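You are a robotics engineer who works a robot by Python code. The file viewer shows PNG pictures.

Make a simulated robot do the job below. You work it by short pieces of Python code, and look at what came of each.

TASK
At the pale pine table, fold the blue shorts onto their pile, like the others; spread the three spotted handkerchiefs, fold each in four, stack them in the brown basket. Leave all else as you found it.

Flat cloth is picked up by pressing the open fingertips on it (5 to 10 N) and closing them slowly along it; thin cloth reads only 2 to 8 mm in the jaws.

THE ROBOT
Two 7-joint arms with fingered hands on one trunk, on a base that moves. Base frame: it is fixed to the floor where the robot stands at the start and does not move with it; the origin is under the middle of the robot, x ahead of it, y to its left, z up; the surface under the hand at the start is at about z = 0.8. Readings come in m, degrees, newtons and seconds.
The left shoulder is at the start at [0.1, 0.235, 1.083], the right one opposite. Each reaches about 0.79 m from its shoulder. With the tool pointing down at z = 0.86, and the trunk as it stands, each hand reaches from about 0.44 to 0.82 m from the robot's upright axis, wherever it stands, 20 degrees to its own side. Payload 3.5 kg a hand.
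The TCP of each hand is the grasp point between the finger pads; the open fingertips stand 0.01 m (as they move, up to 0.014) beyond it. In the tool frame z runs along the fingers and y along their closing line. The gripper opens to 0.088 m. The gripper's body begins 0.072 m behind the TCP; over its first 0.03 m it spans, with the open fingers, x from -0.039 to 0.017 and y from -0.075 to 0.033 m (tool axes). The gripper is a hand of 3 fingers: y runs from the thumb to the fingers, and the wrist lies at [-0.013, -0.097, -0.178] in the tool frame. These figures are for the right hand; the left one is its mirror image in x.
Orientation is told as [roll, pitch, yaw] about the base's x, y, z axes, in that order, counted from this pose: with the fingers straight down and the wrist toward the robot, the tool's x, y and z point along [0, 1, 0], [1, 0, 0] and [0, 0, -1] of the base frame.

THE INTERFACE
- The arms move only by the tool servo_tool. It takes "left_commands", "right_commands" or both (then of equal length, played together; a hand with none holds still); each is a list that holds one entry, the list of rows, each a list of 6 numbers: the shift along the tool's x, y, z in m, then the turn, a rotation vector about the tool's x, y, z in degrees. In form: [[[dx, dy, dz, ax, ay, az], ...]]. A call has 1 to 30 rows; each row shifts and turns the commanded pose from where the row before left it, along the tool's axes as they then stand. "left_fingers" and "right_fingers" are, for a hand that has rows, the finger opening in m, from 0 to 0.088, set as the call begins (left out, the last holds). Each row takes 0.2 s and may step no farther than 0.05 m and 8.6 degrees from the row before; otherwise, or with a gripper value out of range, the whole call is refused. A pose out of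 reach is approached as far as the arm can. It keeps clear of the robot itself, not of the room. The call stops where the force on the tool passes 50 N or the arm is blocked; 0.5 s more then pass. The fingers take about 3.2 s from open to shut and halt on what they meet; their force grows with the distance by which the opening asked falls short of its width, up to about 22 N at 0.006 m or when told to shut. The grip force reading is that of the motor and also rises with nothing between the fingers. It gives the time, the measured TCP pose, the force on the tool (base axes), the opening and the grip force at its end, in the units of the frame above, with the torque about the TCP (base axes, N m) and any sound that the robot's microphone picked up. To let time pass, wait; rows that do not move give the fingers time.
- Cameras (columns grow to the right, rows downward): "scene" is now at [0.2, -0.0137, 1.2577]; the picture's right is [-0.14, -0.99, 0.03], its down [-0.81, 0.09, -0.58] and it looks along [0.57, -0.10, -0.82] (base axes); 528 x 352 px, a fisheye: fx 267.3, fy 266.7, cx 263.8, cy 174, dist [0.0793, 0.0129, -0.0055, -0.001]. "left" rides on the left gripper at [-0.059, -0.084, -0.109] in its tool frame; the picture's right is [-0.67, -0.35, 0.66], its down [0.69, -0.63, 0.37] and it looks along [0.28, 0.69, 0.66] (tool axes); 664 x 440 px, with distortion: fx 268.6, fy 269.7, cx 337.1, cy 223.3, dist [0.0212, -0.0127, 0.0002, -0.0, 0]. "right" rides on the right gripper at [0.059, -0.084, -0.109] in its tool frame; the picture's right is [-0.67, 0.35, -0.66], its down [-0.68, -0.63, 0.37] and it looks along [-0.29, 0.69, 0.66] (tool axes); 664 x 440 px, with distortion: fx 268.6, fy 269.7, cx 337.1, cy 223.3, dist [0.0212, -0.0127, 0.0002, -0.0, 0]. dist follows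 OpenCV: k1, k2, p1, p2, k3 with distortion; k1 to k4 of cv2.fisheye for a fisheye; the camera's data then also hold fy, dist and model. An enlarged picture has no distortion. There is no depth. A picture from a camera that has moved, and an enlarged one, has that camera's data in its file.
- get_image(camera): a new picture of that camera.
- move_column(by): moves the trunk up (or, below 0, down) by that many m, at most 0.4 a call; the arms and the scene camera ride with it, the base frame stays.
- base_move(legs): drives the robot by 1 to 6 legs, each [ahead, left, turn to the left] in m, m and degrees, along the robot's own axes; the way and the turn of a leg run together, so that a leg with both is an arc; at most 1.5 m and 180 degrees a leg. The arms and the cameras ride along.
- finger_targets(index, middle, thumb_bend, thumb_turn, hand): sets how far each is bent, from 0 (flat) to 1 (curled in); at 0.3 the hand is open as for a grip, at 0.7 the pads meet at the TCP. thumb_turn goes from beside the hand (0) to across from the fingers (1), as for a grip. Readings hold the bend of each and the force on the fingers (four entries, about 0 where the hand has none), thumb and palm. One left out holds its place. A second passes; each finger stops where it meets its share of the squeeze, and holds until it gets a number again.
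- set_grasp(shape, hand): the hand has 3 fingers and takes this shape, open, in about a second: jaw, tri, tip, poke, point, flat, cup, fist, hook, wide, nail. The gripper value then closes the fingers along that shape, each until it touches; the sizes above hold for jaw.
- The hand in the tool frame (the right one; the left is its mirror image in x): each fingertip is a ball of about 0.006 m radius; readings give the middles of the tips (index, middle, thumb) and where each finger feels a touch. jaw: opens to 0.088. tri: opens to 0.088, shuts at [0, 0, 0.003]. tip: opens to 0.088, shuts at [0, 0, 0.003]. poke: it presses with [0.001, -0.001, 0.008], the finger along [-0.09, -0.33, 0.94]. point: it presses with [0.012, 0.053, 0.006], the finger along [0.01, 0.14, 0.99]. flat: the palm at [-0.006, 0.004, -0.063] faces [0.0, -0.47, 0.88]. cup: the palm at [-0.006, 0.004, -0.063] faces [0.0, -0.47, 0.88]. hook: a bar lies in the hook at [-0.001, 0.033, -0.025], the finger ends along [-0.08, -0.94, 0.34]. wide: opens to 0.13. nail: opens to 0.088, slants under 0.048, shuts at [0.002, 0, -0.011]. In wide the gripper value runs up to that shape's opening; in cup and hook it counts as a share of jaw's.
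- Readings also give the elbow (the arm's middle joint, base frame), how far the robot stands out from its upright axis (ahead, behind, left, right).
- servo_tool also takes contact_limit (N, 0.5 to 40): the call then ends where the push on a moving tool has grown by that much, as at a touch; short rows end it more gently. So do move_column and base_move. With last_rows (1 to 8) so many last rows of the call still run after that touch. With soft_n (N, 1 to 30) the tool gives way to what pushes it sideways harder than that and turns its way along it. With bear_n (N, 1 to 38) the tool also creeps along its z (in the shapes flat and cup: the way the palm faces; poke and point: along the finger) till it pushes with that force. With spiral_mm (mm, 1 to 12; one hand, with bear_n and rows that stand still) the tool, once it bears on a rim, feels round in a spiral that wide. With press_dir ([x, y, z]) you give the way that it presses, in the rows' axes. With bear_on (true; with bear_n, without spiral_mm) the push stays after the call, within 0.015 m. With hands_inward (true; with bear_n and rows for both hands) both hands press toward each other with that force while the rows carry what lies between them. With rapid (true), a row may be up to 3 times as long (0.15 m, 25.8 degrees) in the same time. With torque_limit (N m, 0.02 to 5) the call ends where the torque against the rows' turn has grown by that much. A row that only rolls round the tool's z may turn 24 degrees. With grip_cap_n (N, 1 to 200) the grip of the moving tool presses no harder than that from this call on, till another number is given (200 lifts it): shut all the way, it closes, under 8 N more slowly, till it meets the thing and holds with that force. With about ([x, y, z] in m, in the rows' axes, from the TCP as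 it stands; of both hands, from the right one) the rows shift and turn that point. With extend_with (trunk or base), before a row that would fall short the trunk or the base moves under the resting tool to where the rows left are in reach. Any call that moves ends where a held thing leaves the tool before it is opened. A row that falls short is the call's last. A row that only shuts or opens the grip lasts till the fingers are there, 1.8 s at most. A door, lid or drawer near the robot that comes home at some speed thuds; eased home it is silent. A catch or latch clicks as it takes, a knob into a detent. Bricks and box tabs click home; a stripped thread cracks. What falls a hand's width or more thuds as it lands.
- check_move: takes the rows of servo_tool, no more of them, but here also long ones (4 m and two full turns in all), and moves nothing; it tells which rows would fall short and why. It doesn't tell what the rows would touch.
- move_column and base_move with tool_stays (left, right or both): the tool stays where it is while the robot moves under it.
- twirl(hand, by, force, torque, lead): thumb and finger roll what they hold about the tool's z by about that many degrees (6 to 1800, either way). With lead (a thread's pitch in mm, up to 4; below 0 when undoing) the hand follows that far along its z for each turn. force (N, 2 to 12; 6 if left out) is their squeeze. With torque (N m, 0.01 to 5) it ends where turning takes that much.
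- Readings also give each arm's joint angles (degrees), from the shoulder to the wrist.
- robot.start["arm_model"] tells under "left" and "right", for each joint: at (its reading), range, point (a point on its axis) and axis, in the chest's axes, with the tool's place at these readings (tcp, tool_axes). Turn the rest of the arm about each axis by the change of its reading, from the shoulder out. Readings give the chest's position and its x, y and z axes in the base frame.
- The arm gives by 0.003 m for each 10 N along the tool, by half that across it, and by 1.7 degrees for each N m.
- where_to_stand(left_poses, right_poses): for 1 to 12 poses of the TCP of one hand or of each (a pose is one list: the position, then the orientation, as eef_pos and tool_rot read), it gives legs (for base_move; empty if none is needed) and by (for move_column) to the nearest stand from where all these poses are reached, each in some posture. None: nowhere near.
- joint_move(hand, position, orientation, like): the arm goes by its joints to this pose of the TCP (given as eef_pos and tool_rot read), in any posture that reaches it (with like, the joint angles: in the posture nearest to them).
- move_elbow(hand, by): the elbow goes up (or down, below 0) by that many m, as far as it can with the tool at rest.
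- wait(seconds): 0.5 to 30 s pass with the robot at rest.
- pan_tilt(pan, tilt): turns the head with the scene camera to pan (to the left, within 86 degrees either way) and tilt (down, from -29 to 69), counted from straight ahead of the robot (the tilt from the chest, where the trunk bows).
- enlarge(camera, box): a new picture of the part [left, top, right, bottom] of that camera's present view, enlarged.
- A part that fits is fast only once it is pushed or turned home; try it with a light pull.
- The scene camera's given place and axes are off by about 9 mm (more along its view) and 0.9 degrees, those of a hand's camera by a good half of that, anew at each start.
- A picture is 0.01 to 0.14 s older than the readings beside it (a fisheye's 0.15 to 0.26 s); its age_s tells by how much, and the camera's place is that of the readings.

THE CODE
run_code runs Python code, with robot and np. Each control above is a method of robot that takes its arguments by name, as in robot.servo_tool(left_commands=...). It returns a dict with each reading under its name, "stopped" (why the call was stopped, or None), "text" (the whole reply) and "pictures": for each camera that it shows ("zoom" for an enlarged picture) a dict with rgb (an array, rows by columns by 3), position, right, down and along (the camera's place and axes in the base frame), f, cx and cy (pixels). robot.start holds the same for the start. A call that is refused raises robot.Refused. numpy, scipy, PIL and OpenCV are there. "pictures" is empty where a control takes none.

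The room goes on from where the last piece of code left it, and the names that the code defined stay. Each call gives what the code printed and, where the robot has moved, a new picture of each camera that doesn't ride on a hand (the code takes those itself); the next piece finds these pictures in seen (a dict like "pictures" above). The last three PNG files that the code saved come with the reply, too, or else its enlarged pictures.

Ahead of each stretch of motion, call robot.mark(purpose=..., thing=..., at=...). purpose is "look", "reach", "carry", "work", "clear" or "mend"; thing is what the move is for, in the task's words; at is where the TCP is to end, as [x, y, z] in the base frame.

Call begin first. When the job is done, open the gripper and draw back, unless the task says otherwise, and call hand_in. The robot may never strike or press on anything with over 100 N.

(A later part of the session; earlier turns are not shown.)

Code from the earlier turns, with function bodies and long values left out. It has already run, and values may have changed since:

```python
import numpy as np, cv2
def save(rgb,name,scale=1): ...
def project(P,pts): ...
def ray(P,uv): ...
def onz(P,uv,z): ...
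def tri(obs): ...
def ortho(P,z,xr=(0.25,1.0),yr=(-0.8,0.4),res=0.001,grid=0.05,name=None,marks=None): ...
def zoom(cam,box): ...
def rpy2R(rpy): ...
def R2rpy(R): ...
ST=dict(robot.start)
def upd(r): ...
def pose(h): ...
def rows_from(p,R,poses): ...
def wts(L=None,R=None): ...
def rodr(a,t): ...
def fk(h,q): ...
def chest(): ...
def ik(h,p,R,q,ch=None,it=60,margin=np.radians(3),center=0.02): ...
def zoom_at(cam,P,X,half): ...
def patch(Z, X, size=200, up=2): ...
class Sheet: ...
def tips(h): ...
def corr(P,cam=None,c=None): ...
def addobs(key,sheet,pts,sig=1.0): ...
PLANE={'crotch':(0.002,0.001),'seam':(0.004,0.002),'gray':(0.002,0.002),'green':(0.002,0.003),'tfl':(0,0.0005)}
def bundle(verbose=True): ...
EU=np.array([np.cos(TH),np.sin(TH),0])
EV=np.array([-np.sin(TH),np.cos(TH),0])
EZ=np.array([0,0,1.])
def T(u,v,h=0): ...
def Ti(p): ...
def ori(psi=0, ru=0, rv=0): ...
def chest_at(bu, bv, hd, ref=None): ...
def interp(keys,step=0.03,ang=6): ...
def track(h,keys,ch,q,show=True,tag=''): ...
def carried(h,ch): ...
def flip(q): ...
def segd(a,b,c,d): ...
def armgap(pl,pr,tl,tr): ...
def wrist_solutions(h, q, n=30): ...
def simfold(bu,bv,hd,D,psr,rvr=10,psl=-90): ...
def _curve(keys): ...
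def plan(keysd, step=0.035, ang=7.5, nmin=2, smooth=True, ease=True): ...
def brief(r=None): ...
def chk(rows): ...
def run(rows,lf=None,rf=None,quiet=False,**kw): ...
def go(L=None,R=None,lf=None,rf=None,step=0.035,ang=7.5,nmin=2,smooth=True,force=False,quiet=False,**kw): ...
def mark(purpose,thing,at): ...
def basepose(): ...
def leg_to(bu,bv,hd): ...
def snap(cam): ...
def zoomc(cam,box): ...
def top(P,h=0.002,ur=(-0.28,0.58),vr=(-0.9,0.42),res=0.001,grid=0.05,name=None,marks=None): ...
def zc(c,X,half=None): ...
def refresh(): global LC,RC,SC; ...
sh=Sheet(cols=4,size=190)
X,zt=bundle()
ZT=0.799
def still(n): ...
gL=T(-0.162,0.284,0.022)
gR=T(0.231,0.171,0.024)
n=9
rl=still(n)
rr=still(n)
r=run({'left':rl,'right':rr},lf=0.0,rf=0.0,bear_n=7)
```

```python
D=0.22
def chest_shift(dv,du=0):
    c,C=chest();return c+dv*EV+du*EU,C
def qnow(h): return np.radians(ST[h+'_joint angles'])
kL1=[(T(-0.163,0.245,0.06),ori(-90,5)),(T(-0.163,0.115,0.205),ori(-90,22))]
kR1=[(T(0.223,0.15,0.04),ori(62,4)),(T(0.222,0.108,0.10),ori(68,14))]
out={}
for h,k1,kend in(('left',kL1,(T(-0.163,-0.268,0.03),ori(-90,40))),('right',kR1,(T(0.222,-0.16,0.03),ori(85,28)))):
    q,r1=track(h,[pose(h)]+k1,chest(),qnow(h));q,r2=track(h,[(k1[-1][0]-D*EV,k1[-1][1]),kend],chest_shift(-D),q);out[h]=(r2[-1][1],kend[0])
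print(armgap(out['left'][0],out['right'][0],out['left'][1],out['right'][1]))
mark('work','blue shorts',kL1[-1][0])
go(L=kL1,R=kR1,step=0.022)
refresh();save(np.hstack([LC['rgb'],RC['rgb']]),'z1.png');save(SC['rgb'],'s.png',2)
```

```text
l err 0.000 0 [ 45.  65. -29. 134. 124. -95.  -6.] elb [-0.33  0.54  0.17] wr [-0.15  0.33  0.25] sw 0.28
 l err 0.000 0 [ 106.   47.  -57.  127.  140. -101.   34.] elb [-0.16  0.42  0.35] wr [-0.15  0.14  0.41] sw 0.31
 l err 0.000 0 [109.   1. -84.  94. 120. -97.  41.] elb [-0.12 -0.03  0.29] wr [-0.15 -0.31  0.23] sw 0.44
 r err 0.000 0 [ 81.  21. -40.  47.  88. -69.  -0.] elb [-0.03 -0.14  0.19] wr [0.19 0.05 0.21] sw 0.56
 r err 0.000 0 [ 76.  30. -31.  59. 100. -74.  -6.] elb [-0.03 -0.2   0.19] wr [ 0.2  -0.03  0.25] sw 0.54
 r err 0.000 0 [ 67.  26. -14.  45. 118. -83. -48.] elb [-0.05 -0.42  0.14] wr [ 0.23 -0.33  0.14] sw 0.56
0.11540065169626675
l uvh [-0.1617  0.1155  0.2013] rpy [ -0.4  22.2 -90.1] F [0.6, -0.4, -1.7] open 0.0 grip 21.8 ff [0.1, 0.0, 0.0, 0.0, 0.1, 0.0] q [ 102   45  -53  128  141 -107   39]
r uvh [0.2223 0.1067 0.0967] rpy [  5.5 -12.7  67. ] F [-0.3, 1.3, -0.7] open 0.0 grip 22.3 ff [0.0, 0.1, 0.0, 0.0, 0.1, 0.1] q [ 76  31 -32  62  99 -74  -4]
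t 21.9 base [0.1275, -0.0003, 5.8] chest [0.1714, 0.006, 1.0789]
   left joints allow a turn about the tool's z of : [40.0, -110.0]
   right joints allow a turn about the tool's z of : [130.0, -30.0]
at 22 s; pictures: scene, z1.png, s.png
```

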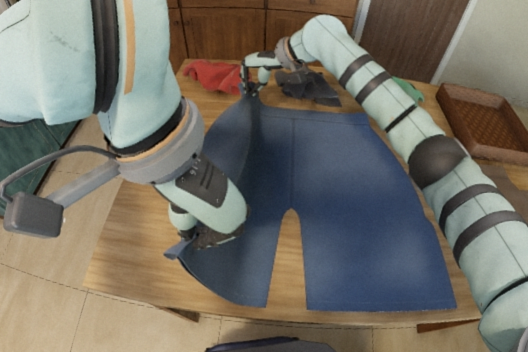

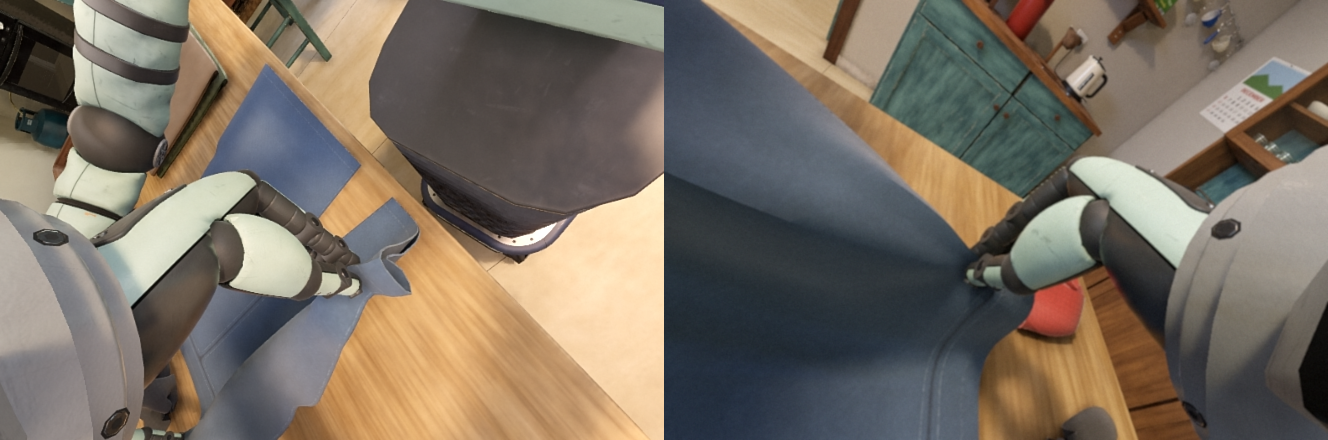

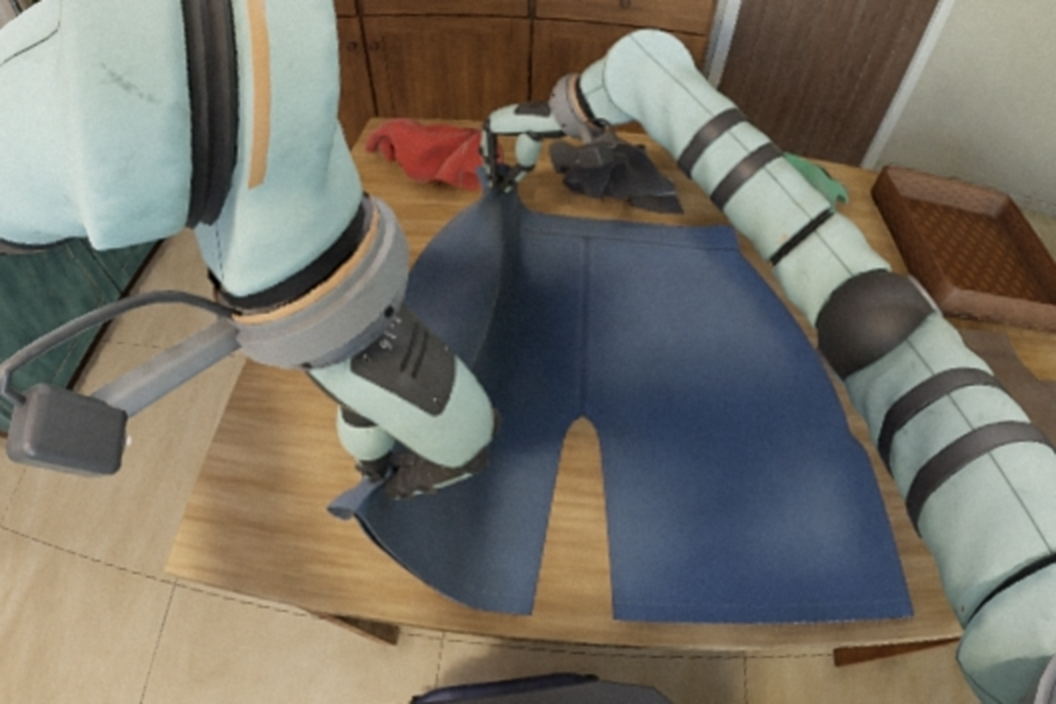

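```python
(bu,bv),hd=basepose();D=0.235
mark('work','blue shorts',pose('left')[0]-D*EV)
r=upd(robot.base_move(legs=[leg_to(bu-0.003,bv-D,hd)]));brief(r);print(basepose())
refresh();save(np.hstack([LC['rgb'],RC['rgb']]),'z1.png');save(SC['rgb'],'s.png',2)
kL2=[(T(-0.163,-0.20,0.13),ori(-90,36)),(T(-0.163,-0.268,0.035),ori(-90,45))]
kR2=[(T(0.222,-0.145,0.065),ori(78,24)),(T(0.222,-0.16,0.032),ori(85,30))]
print(chk(plan({'left':kL2,'right':kR2},0.02)))
```

```text
l uvh [-0.1645 -0.121   0.2014] rpy [ -0.4  22.3 -90.1] F [4.2, 1.2, -3.0] open 0.0 grip 22.8 ff [0.1, 0.1, 0.0, 0.0, 0.0, 0.0] q [ 102   45  -53  128  141 -107   39]
r uvh [ 0.2201 -0.1298  0.0959] rpy [  5.6 -12.7  67. ] F [-0.4, 2.0, -0.2] open 0.0 grip 21.6 ff [0.0, 0.0, 0.1, 0.0, 0.0, 0.0] q [ 76  31 -32  62  99 -74  -4]
t 24.4 base [0.0976, -0.2302, 5.9] chest [0.1393, -0.2284, 1.079]
(array([-0.4629, -0.2228]), np.float64(13.05))
(True, 'every row is in reach')
at 25 s; pictures: scene, z1.png, s.png
```

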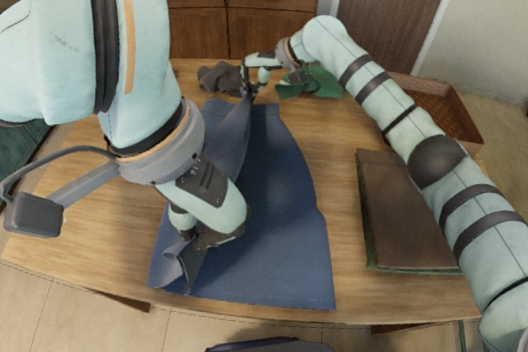

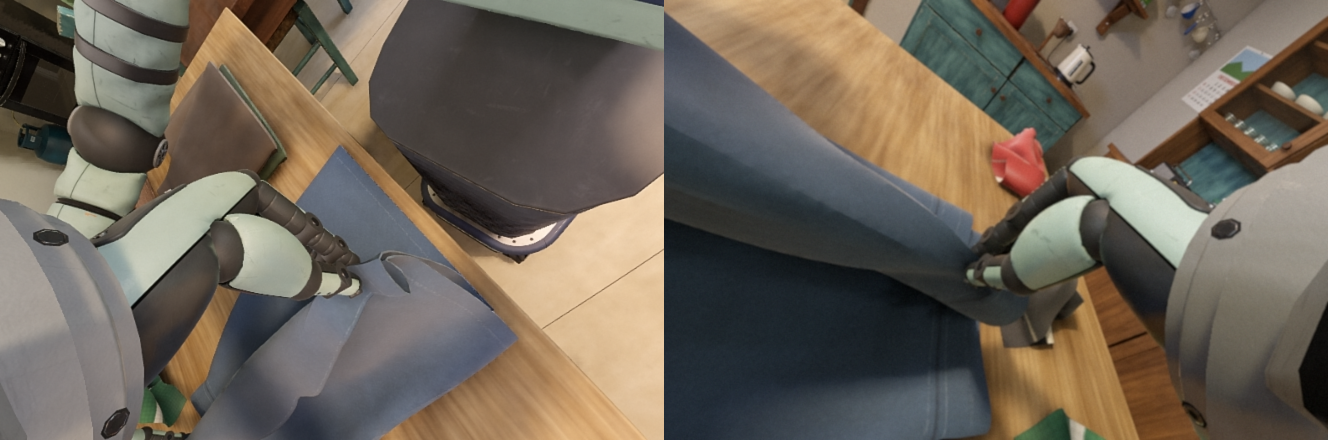

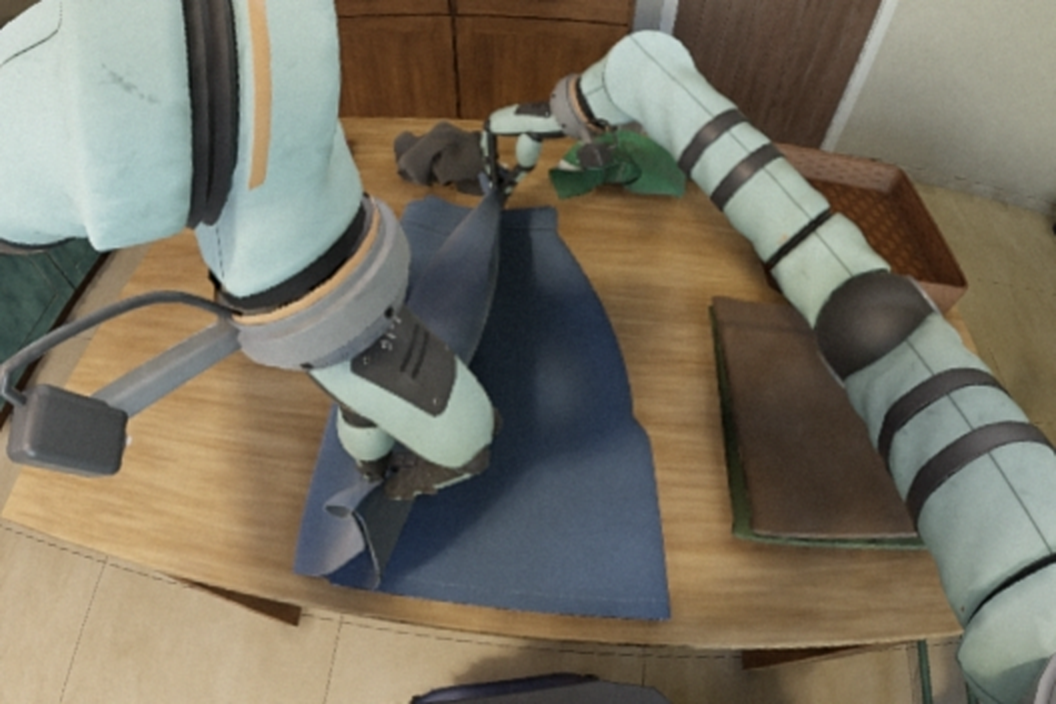

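```python
kL2=[(T(-0.163,-0.195,0.135),ori(-90,45)),(T(-0.163,-0.268,0.055),ori(-90,62))]
kR2=[(T(0.222,-0.145,0.075),ori(78,32)),(T(0.222,-0.162,0.05),ori(85,45))]
out={}
for h,k in(('left',kL2),('right',kR2)):
    q,r2=track(h,[pose(h)]+k,chest(),qnow(h));out[h]=(r2[-1][1],k[-1][0])
print(armgap(out['left'][0],out['right'][0],out['left'][1],out['right'][1]))
mark('work','blue shorts',kL2[-1][0])
go(L=kL2,R=kR2,step=0.02)
refresh();save(np.hstack([LC['rgb'],RC['rgb']]),'z1.png');save(SC['rgb'],'s.png',2)
```

```text
l err 0.000 0 [ 118.   20.  -78.  110.  138. -107.   45.] elb [-0.12  0.03  0.37] wr [-0.15 -0.25  0.33] sw 0.38
 l err 0.000 0 [ 121.   -9.  -91.   80.  143. -115.   44.] elb [-0.15 -0.11  0.32] wr [-0.15 -0.38  0.22] sw 0.49
 r err 0.000 0 [ 67.  26. -15.  53. 114. -74. -36.] elb [-0.05 -0.44  0.14] wr [ 0.21 -0.32  0.17] sw 0.55
 r err 0.000 0 [ 66.  20.   1.  39. 124. -87. -57.] elb [-0.05 -0.42  0.13] wr [ 0.23 -0.36  0.11] sw 0.57
0.05832746371251546
STOPPED: stopped in row 13 (left hand): the arm was blocked (arm near the other arm); the commanded pose is now the measured one
l uvh [-0.1624 -0.2488  0.075 ] rpy [  0.   58.2 -90. ] F [0.1, -2.6, -2.1] open 0.0 grip 21.8 ff [0.0, 0.0, 0.0, 0.0, 0.0, 0.0] q [ 104   -4  -75   89  144 -142   67]
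r uvh [ 0.2223 -0.1562  0.0558] rpy [  5.8 -41.6  81. ] F [0.6, 0.9, 0.1] open 0.0 grip 22.0 ff [0.0, 0.0, 0.0, 0.0, 0.0, 0.1] q [ 64  24  -9  46 126 -79 -53]
t 28.7 base [0.0977, -0.2301, 5.9] chest [0.1394, -0.2276, 1.0786]
   left joints allow a turn about the tool's z of : [30.0, -10.0]
   right joints allow a turn about the tool's z of : [130.0, 0.0]
   stops so far : 1
   stopped in row 13 (left hand) : the arm was blocked (arm near the other arm); the commanded pose is now the measured one
at 29 s; pictures: scene, z1.png, s.png
```

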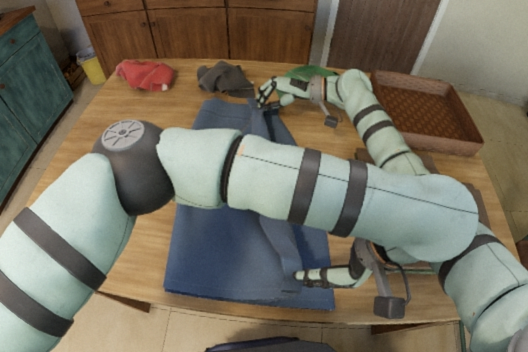

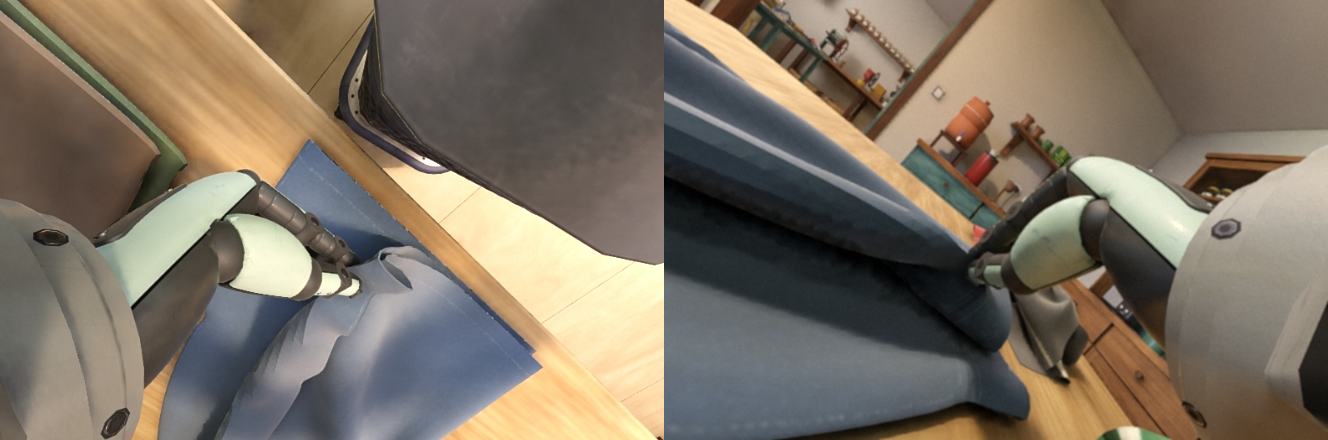

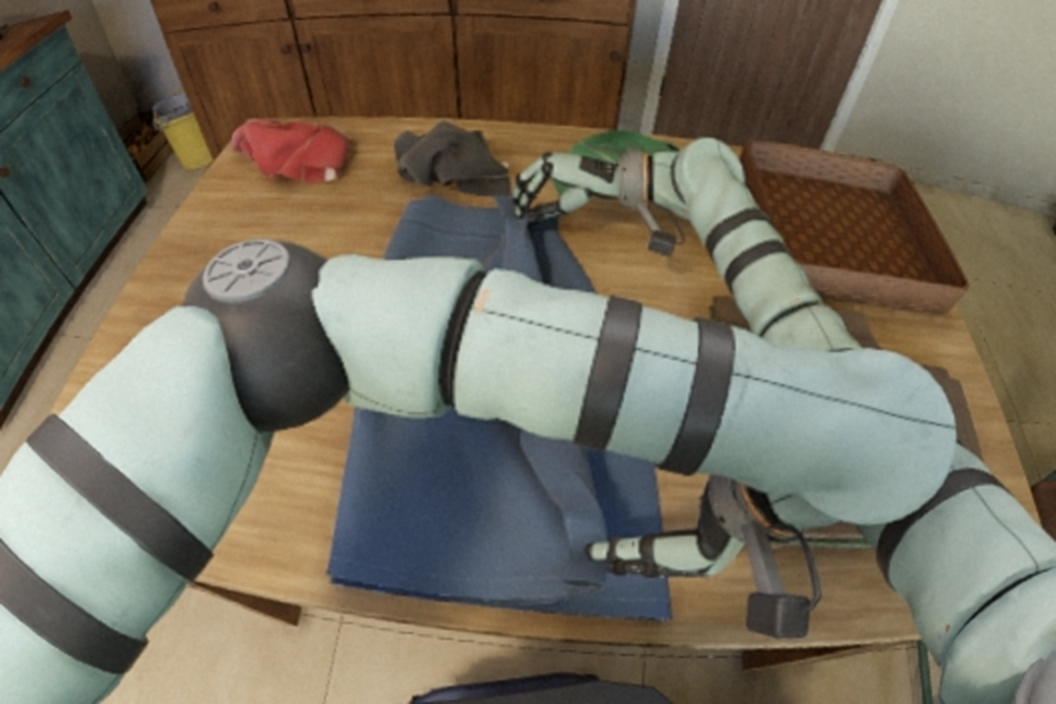

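```python
kL=[(T(-0.163,-0.270,0.032),ori(-90,36))];kR=[(T(0.222,-0.165,0.034),ori(85,38))]
out={}
for h,k in(('left',kL),('right',kR)):
    q,r2=track(h,[pose(h)]+k,chest(),qnow(h));out[h]=(r2[-1][1],k[-1][0])
def gapnow():
    c,C=chest();o={h:(C@fk(h,qnow(h))[3].T).T+c for h in('left','right')};return armgap(o['left'],o['right'],pose('left')[0],pose('right')[0])
g=armgap(out['left'][0],out['right'][0],out['left'][1],out['right'][1]);print('gap now',gapnow(),'then',g)
if g>gapnow():
    mark('work','blue shorts',kL[-1][0]);go(L=kL,R=kR,step=0.015,ang=5)
refresh();save(np.hstack([LC['rgb'],RC['rgb']]),'z1.png');top(SC,h=0.006,ur=(-0.25,0.35),vr=(-0.45,0.1),res=0.0007,name='o.png')
```

```text
l err 0.000 0 [  94.    4.  -74.  100.  115. -114.   48.] elb [-0.12 -0.01  0.22] wr [-0.15 -0.3   0.23] sw 0.42
 r err 0.000 0 [ 66.  23.  -8.  40. 124. -83. -56.] elb [-0.05 -0.43  0.13] wr [ 0.23 -0.35  0.11] sw 0.57
gap now 0.10511842742913295 then 0.13833597906228576
l uvh [-0.1625 -0.2711  0.0321] rpy [  0.1  36.2 -89.9] F [0.1, -0.5, 2.0] open 0.0 grip 21.9 ff [0.0, 0.1, 0.1, 0.0, 0.0, 0.0] q [  86    0  -68  100  115 -128   54]
r uvh [ 0.222  -0.1644  0.0335] rpy [  4.  -37.8  83.6] F [-0.5, 0.9, 1.9] open 0.0 grip 21.9 ff [0.0, 0.0, 0.0, 0.1, 0.0, 0.0] q [ 65  24 -10  42 125 -81 -55]
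t 31.3 base [0.0977, -0.2301, 5.9] chest [0.1391, -0.2284, 1.0796]
   left joints allow a turn about the tool's z of : [60.0, -50.0]
   right joints allow a turn about the tool's z of : [170.0, -10.0]
   stops so far : 1
at 31 s; pictures: scene, z1.png, o.png
```

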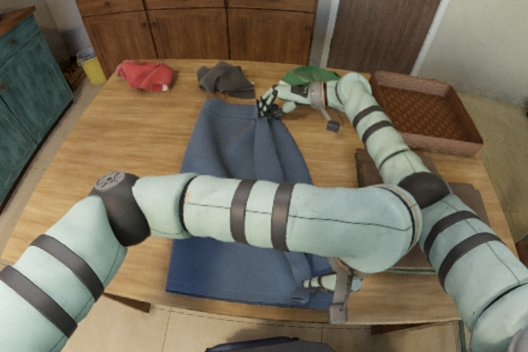

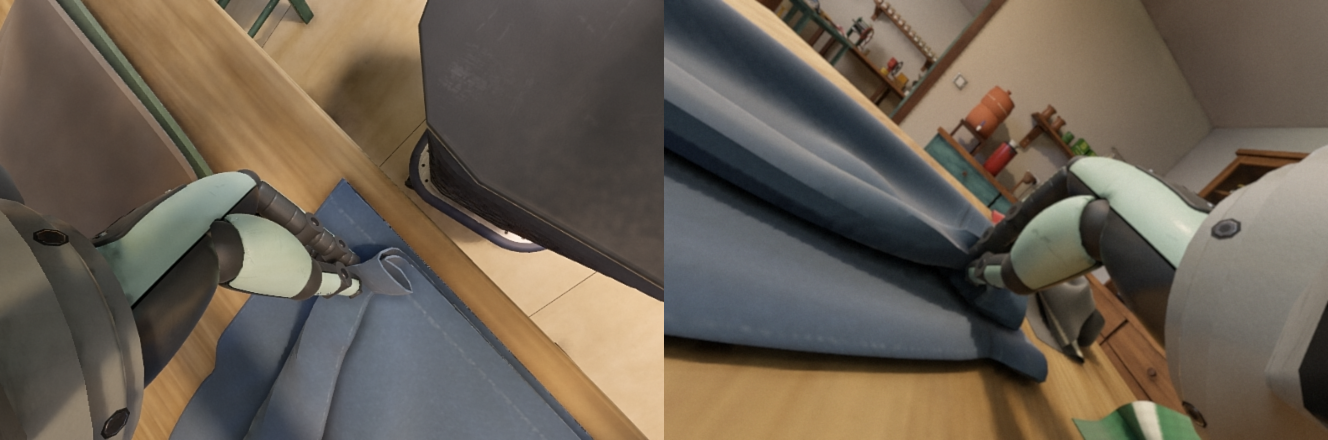

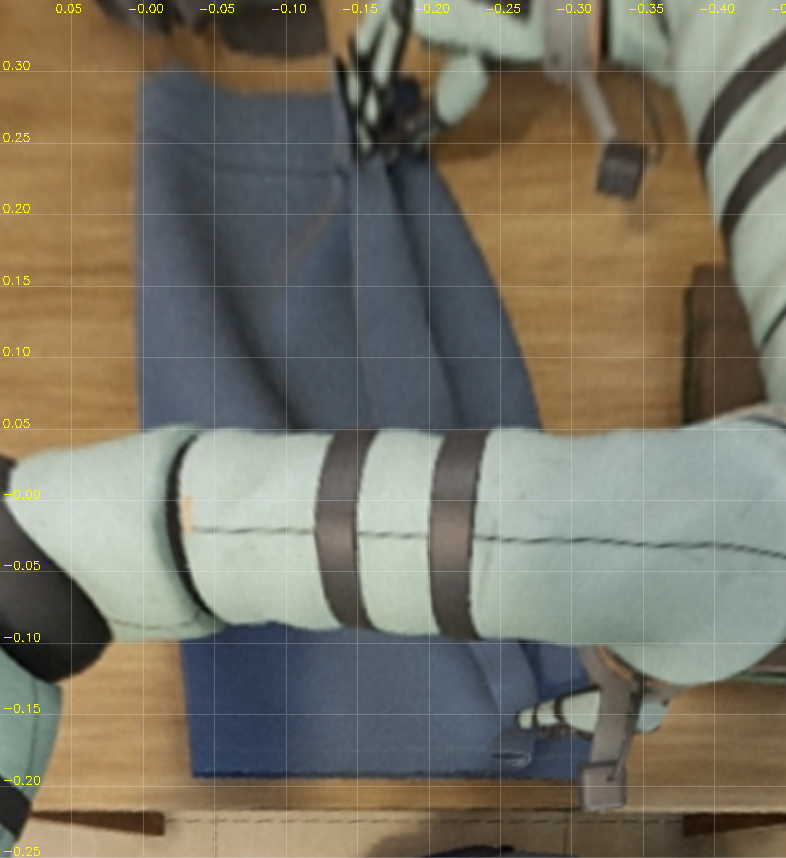

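```python
mark('clear','blue shorts',T(-0.05,0.0,0.13))
pl,Rl=pose('left');pr,Rr=pose('right')
go(L=[(pl+0.004*EZ,Rl)],R=[(pr+0.006*EU+0.004*EZ,Rr)],lf=0.03,rf=0.03,nmin=6,quiet=True)
refresh();save(np.hstack([LC['rgb'],RC['rgb']]),'z1.png')
kL=[(T(-0.163,-0.285,0.085),ori(-90,26)),(T(-0.13,-0.15,0.13),ori(-70,8)),(T(-0.05,0.0,0.13),ori(-35,0))]
kR=[(T(0.228,-0.19,0.08),ori(85,34)),(T(0.20,-0.24,0.12),ori(70,18)),(T(0.14,-0.30,0.13),ori(50,5))]
go(L=kL,R=kR,step=0.035)
refresh();save(np.hstack([LC['rgb'],RC['rgb']]),'z2.png');top(SC,h=0.006,ur=(-0.25,0.35),vr=(-0.45,0.1),res=0.0007,name='o.png')
```

```text
l uvh [-0.0513  0.0011  0.1295] rpy [ -0.3   0.  -34.6] F [1.5, -1.7, 0.9] open 0.0308 grip 0.1 ff [0.0, 0.0, 0.1, 0.1, 0.0, 0.0] q [  52   46  -16  130  104 -117   58]
r uvh [ 0.1389 -0.2994  0.1305] rpy [ 3.  -4.1 50.1] F [0.3, 0.8, 0.2] open 0.0307 grip 0.1 ff [0.0, 0.0, 0.1, 0.0, 0.0, 0.0] q [ 59  64 -27 106 100 -82  33]
t 37.8 base [0.0977, -0.2301, 5.9] chest [0.139, -0.2274, 1.0782]
   left joints allow a turn about the tool's z of : [90.0, -80.0]
   right joints allow a turn about the tool's z of : [100.0, -90.0]
   stops so far : 1
at 38 s; pictures: scene, z1.png, z2.png, o.png
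```

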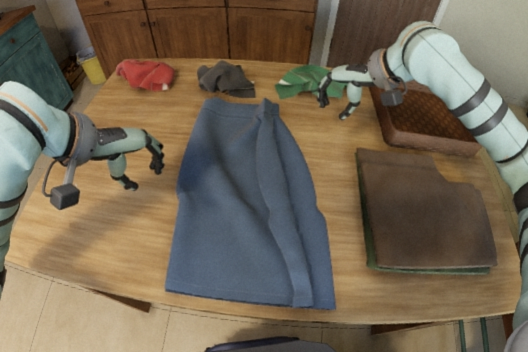

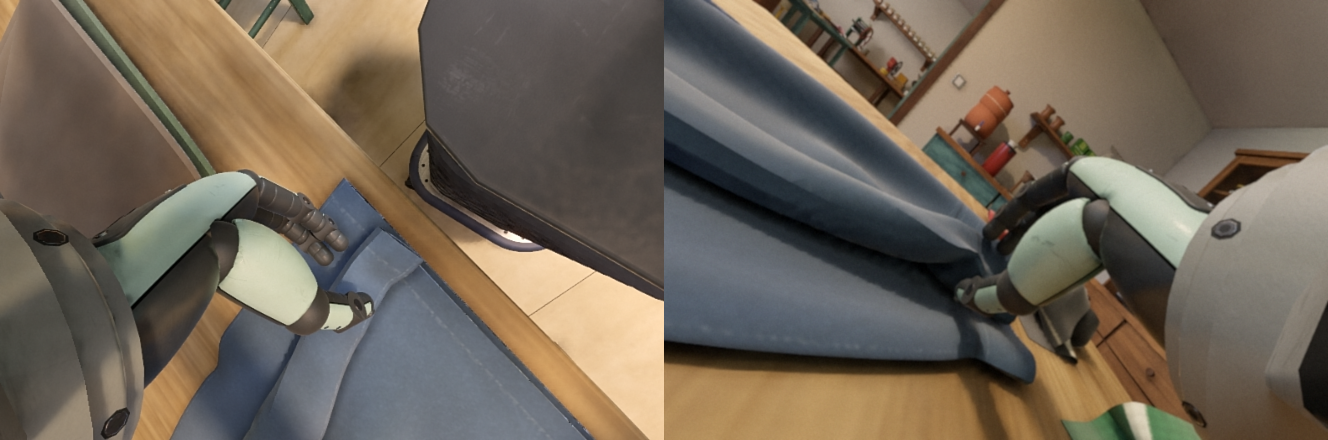

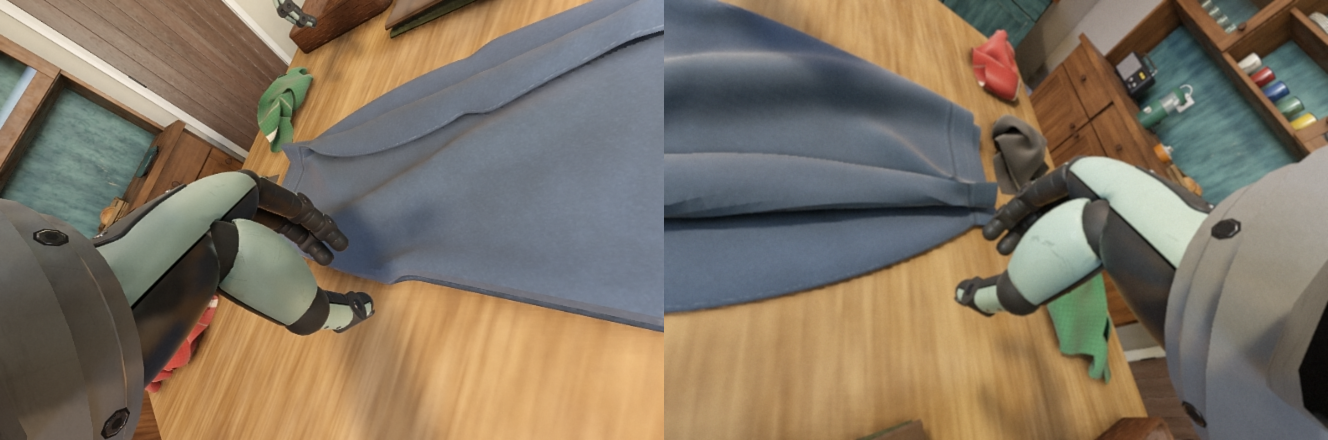

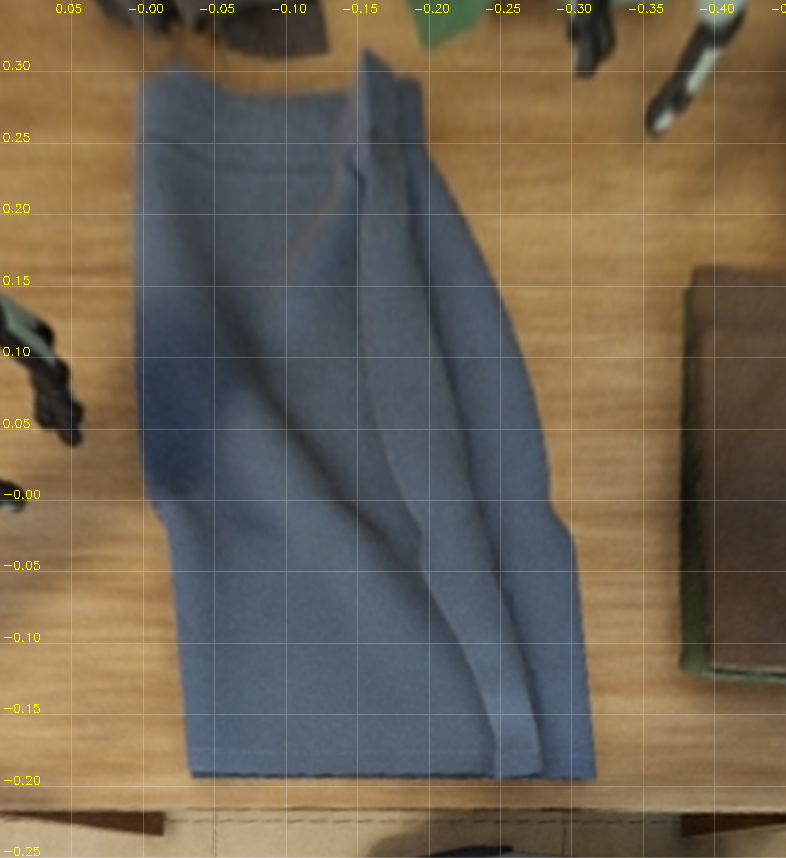

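```python
a=[zc('l',T(-0.02,-0.19,0.012),70)['rgb'],zc('l',T(0.17,-0.16,0.015),70)['rgb']]
b=[zc('r',T(0.12,-0.19,0.015),100)['rgb'],zc('r',T(0.26,-0.16,0.015),60)['rgb']]
save(np.vstack([np.hstack(a),np.hstack(b)]),'z1.png')
save(np.hstack([zc('s',T(-0.15,-0.26,0.01))['rgb'],zc('s',T(0.0,-0.2,0.01))['rgb'],zc('s',T(0.23,-0.12,0.01))['rgb']]),'z2.png')
kw=dict(h=0.008,ur=(-0.22,0.33),vr=(-0.35,0.03),res=0.0008,grid=0.05)
Zs=zoomc('scene',[140,85,380,325])
save(np.hstack([top(Zs,**kw),top(LC,**kw),top(RC,**kw)]),'o.png')
print(Ti(SC['position']),Ti(LC['position']),Ti(RC['position']))
```

```text
[-0.2601 -0.194   0.4556] [-0.1577  0.0008  0.2446] [ 0.0385 -0.344   0.2405]
at 38 s; pictures: z1.png, z2.png, o.png
```

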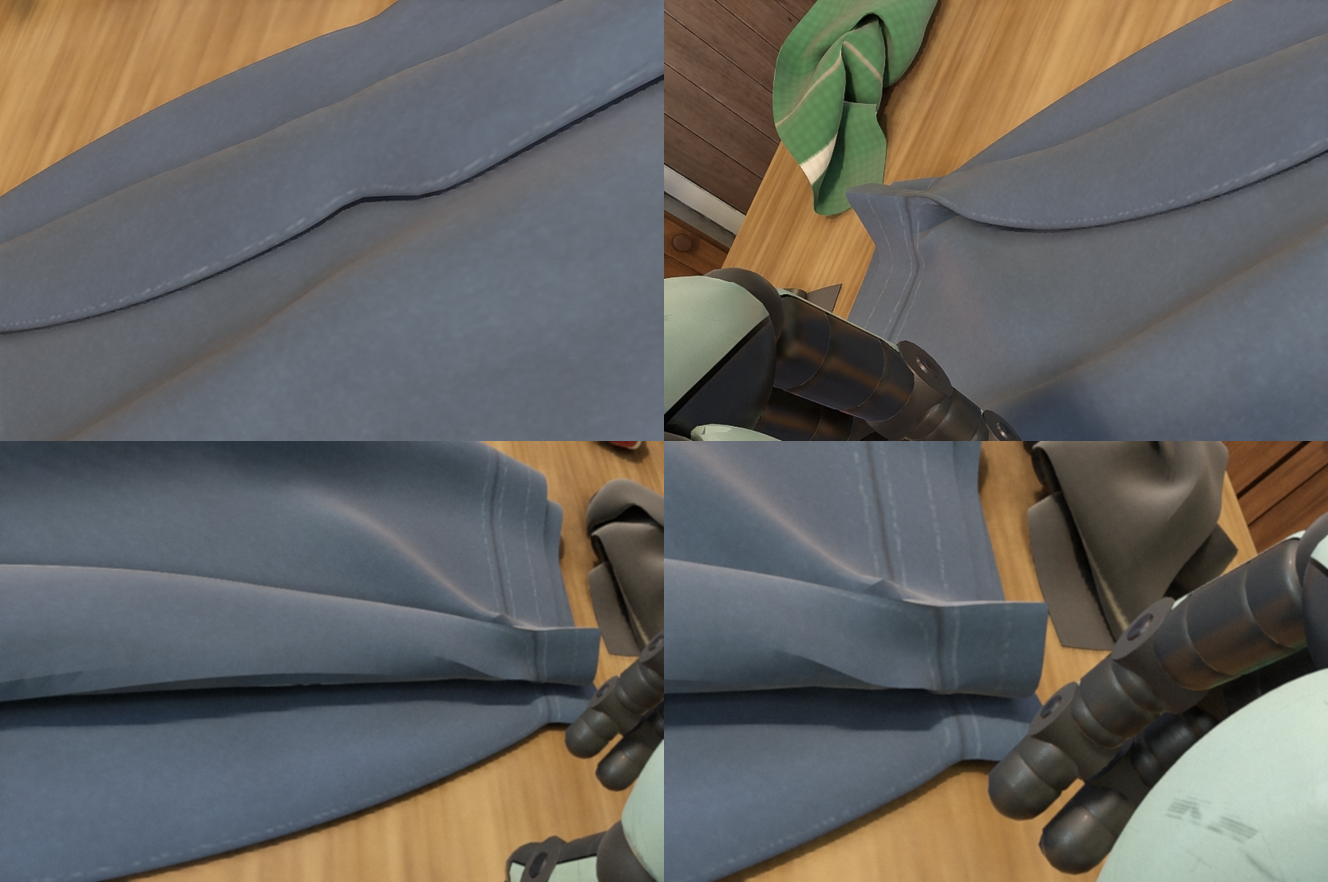

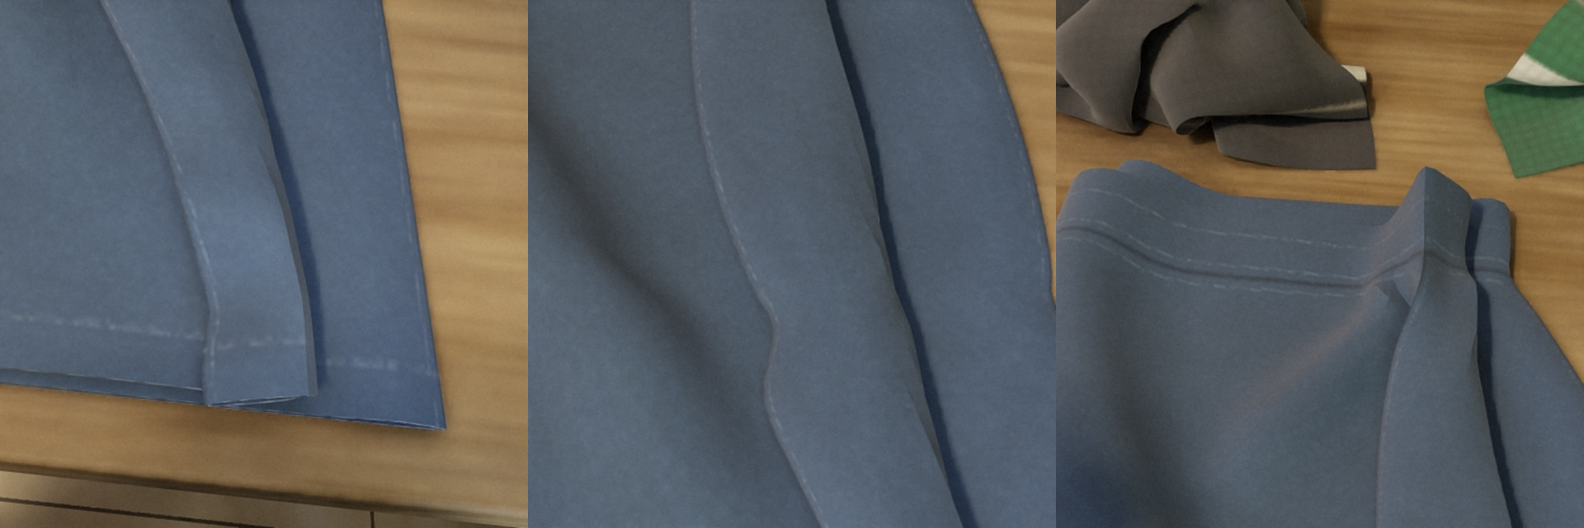

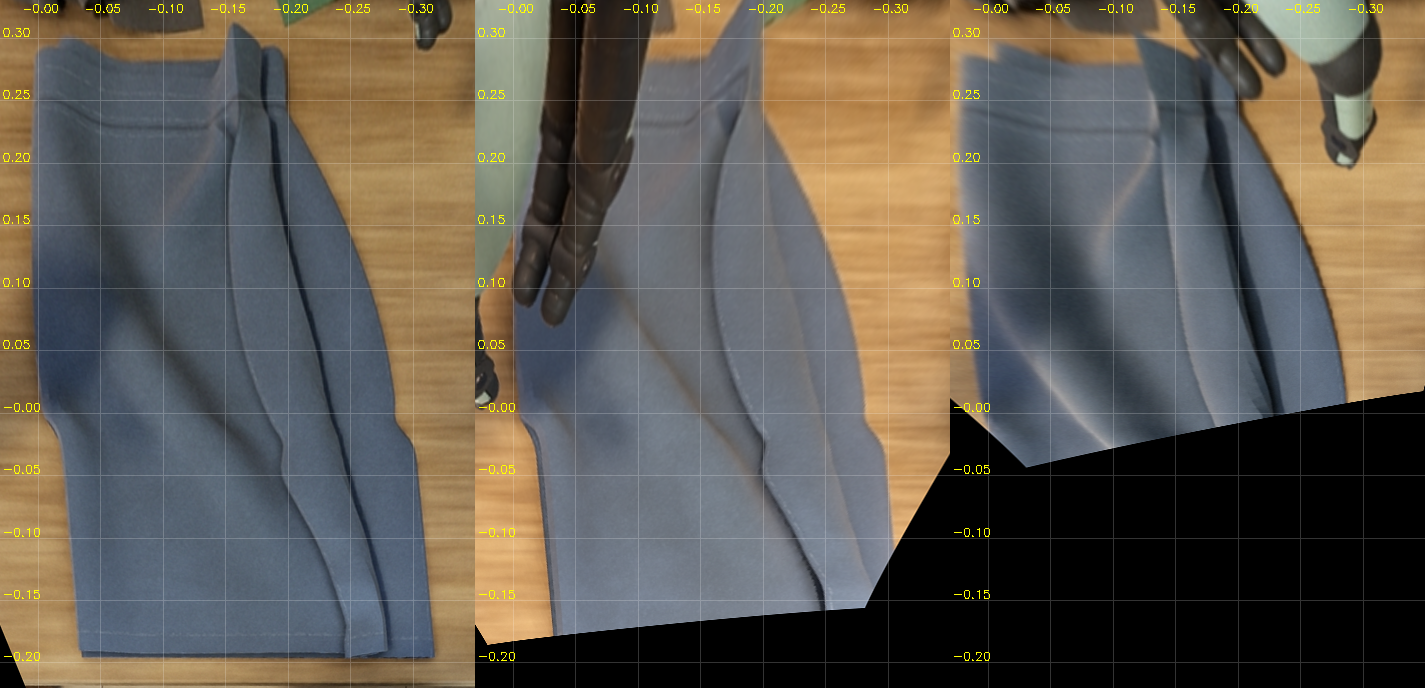

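```python
mark('mend','blue shorts',T(-0.072,-0.325,0.017))
oL=ori(-38,-4);oR=ori(20,-4)
kL=[(T(-0.095,-0.15,0.06),oL),(T(-0.102,-0.183,0.0175),oL)]
kR=[(T(0.105,-0.14,0.075),oR),(T(0.098,-0.118,0.0175),oR)]
go(L=kL,R=kR,step=0.03)
refresh();a=np.hstack([LC['rgb'],RC['rgb']])
go(L=[(T(-0.072,-0.325,0.0165),oL)],R=[(T(0.135,-0.288,0.0165),oR)],step=0.013)
refresh();save(np.vstack([a,np.hstack([LC['rgb'],RC['rgb']])]),'z1.png');save(SC['rgb'],'s.png',2)
```

```text
l uvh [-0.1022 -0.182   0.0172] rpy [ -2.9  -2.3 -38. ] F [0.0, 1.8, 0.5] open 0.0309 grip 0.0 ff [0.0, 0.1, 0.0, 0.0, 0.0, 0.0] q [  45   20  -47  131   65 -112   66]
r uvh [ 0.0991 -0.1183  0.0174] rpy [-4.   1.7 19.7] F [-0.3, -0.1, 2.0] open 0.0307 grip 0.0 ff [0.1, 0.0, 0.0, 0.0, 0.0, 0.0] q [  76   31  -60   96   68 -105   98]
t 40.5 base [0.0977, -0.2301, 5.9] chest [0.1389, -0.2271, 1.0787]
   left joints allow a turn about the tool's z of : [70.0, -50.0]
   right joints allow a turn about the tool's z of : [50.0, -130.0]
   stops so far : 1
STOPPED: stopped in row 8 (left hand): the arm was blocked (forearm on something outside); the commanded pose is now the measured one
l uvh [-0.0925 -0.2385  0.0178] rpy [ -2.9  -2.3 -38. ] F [-0.7, 1.0, 0.5] open 0.0305 grip 0.1 ff [0.1, 0.1, 0.0, 0.1, 0.0, 0.1] q [  50   12  -51  122   60 -111   68]
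r uvh [ 0.1103 -0.1807  0.0174] rpy [-4.   1.6 19.8] F [-1.4, -0.7, 0.1] open 0.0307 grip 0.0 ff [0.0, 0.0, 0.0, 0.1, 0.1, 0.0] q [  71   41  -57  102   68 -101   93]
t 42.5 base [0.0975, -0.2302, 5.9] chest [0.1339, -0.2281, 1.0791]
   left joints allow a turn about the tool's z of : [70.0, -40.0]
   right joints allow a turn about the tool's z of : [50.0, -150.0]
   the left forearm leant on something, up to 42 N : 
   hardest press of base, trunk or arm so far : 36 N
   stops so far : 2
   stopped in row 8 (left hand) : the arm was blocked (forearm on something outside); the commanded pose is now the measured one
at 43 s; hardest press of base, trunk or arm so far: 36 N; pictures: scene, z1.png, s.png
```

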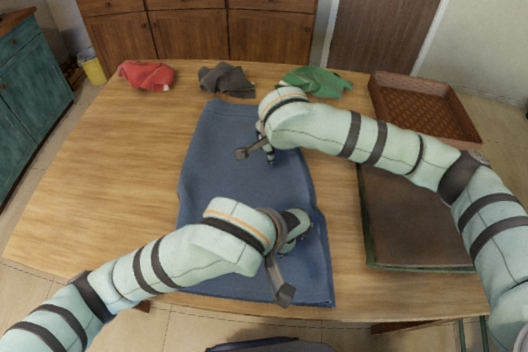

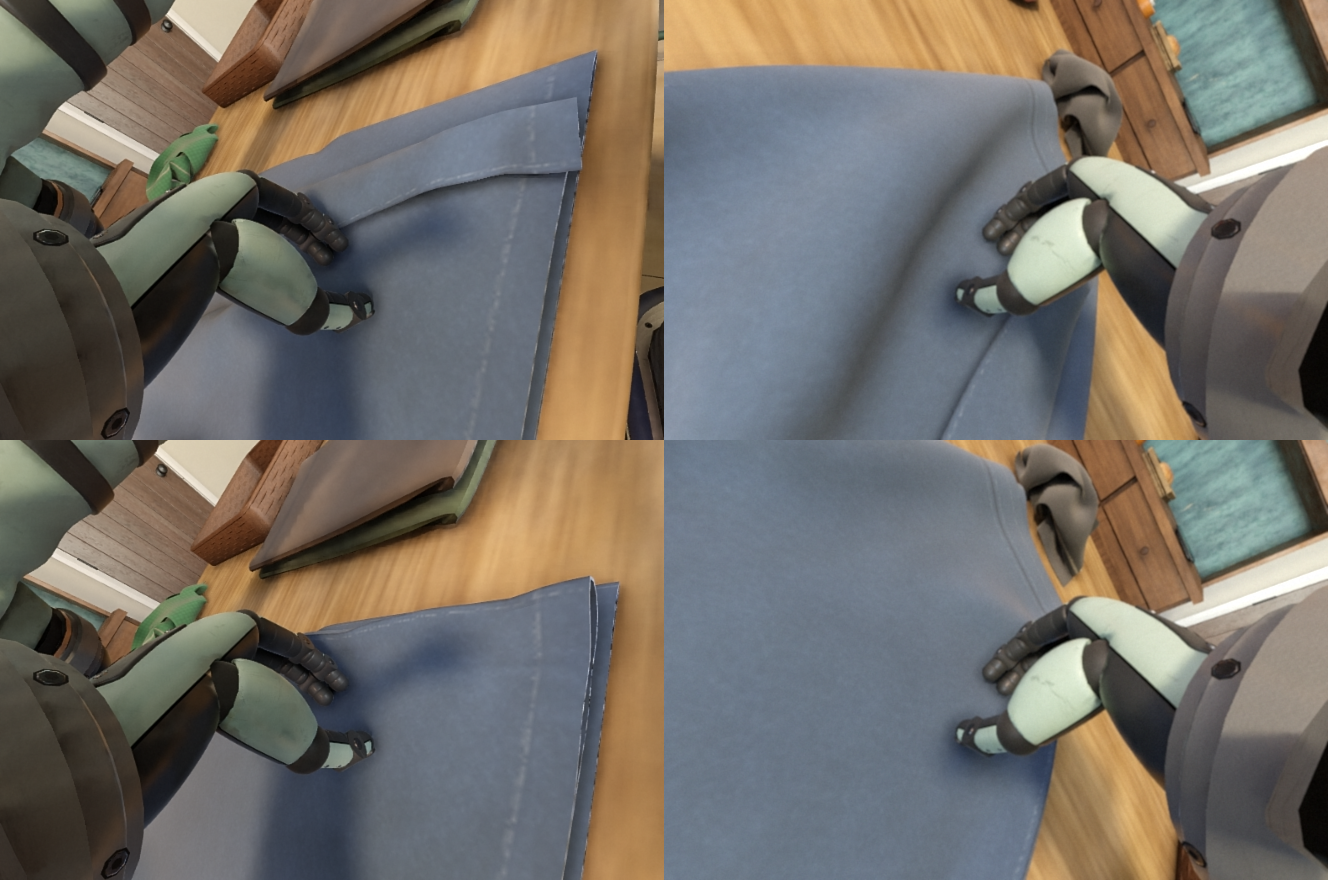

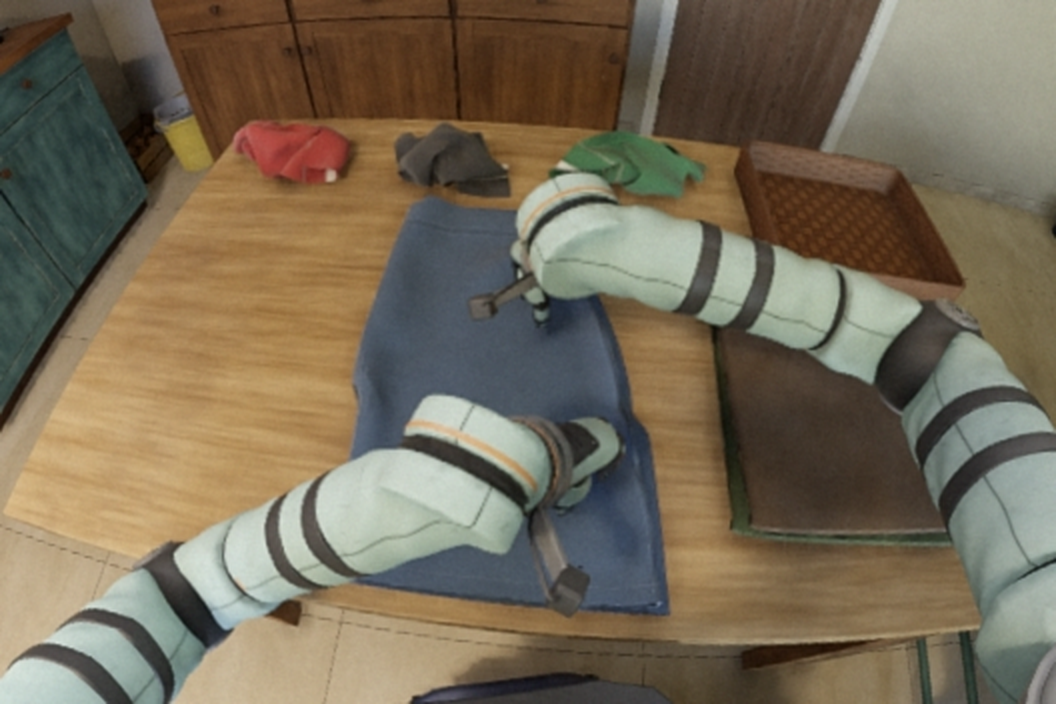

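```python
def armpts(h):
    c,C=chest();return Ti((C@fk(h,qnow(h))[3].T).T+c)
for h in('left','right'): print(h,Ti(ST[h+'_elbow']));print(armpts(h))
print(ST['text'])
save(zoomc('scene',[20,215,180,352])['rgb'],'z1.png',1.5)
```

```text
left [-0.2397  0.0745  0.041 ]
[[-0.4314 -0.0391  0.2725]
 [-0.4301  0.0282  0.2757]
 [-0.379   0.0489  0.2041]
 [-0.243   0.0744  0.0426]
 [-0.2023 -0.0042  0.0795]
 [-0.1645 -0.1576  0.1928]
 [-0.1382 -0.1808  0.1504]]
right [-0.0379 -0.4908  0.174 ]
[[-0.3543 -0.3764  0.2726]
 [-0.3195 -0.4335  0.2809]
 [-0.2389 -0.4592  0.249 ]
 [-0.0418 -0.4917  0.1759]
 [-0.0034 -0.4038  0.1774]
 [ 0.0205 -0.2124  0.2011]
 [ 0.0517 -0.2045  0.1565]]
time: 42.5
left_eef_pos: [0.4631, -0.2918, 0.8168]
left_tool_rot: [-2.9, -2.3, -45.2]
left_ft_force: [-0.7, 1.0, 0.5]
left_moment: [0.07, 0.16, 0.16]
left_opening: 0.0305
left_grip_force: 0.1
left_shape: jaw
left_bend: [0.56, 0.56, 0.56, 1.0]
left_finger forces: [0.1, 0.1, 0.0, 0.1, 0.0, 0.1]
left_fingertips: [[-0.0043, 0.0207, 0.0032], [0.0089, 0.0212, 0.0032], [0.0006, -0.0207, 0.0019]]
left_joint angles: [50.0, 11.7, -51.4, 122.2, 60.5, -111.4, 68.1]
left_elbow: [0.356, 0.0371, 0.84]
right_eef_pos: [0.6716, -0.2597, 0.8164]
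right_tool_rot: [-4.0, 1.6, 12.6]
right_ft_force: [-1.4, -0.7, 0.1]
right_moment: [0.06, -0.24, -0.08]
right_opening: 0.0307
right_grip_force: 0.0
right_shape: jaw
right_bend: [0.57, 0.56, 0.57, 1.0]
right_finger forces: [0.0, 0.0, 0.0, 0.1, 0.1, 0.0]
right_fingertips: [[0.005, 0.021, 0.0025], [-0.009, 0.0207, 0.0024], [0.0004, -0.022, 0.0029]]
right_joint angles: [70.9, 41.1, -56.8, 102.3, 68.1, -100.6, 92.7]
right_elbow: [0.4859, -0.549, 0.973]
left joints allow a turn about the tool's z of: [70.0, -40.0]
right joints allow a turn about the tool's z of: [50.0, -150.0]
the left forearm leant on something, up to 42 N
trunk travel left (down, up): [-0.161, 0.294]
robot x, y, heading: [0.0975, -0.2302, 5.9]
stands out: [0.62, 0.25, 0.32, 0.42]
chest position: [0.1339, -0.2281, 1.0791]
chest axes: [[0.9695, 0.0974, -0.225], [-0.0999, 0.995, 0.0003], [0.2239, 0.0222, 0.9744]]
head pan, tilt: [-8.0, 41.6]
hardest press of base, trunk or arm so far: 36 N
stops so far: 2
stopped in row 8 (left hand): the arm was blocked (forearm on something outside); the commanded pose is now the measured one
at 43 s; hardest press of base, trunk or arm so far: 36 N; pictures: z1.png
```

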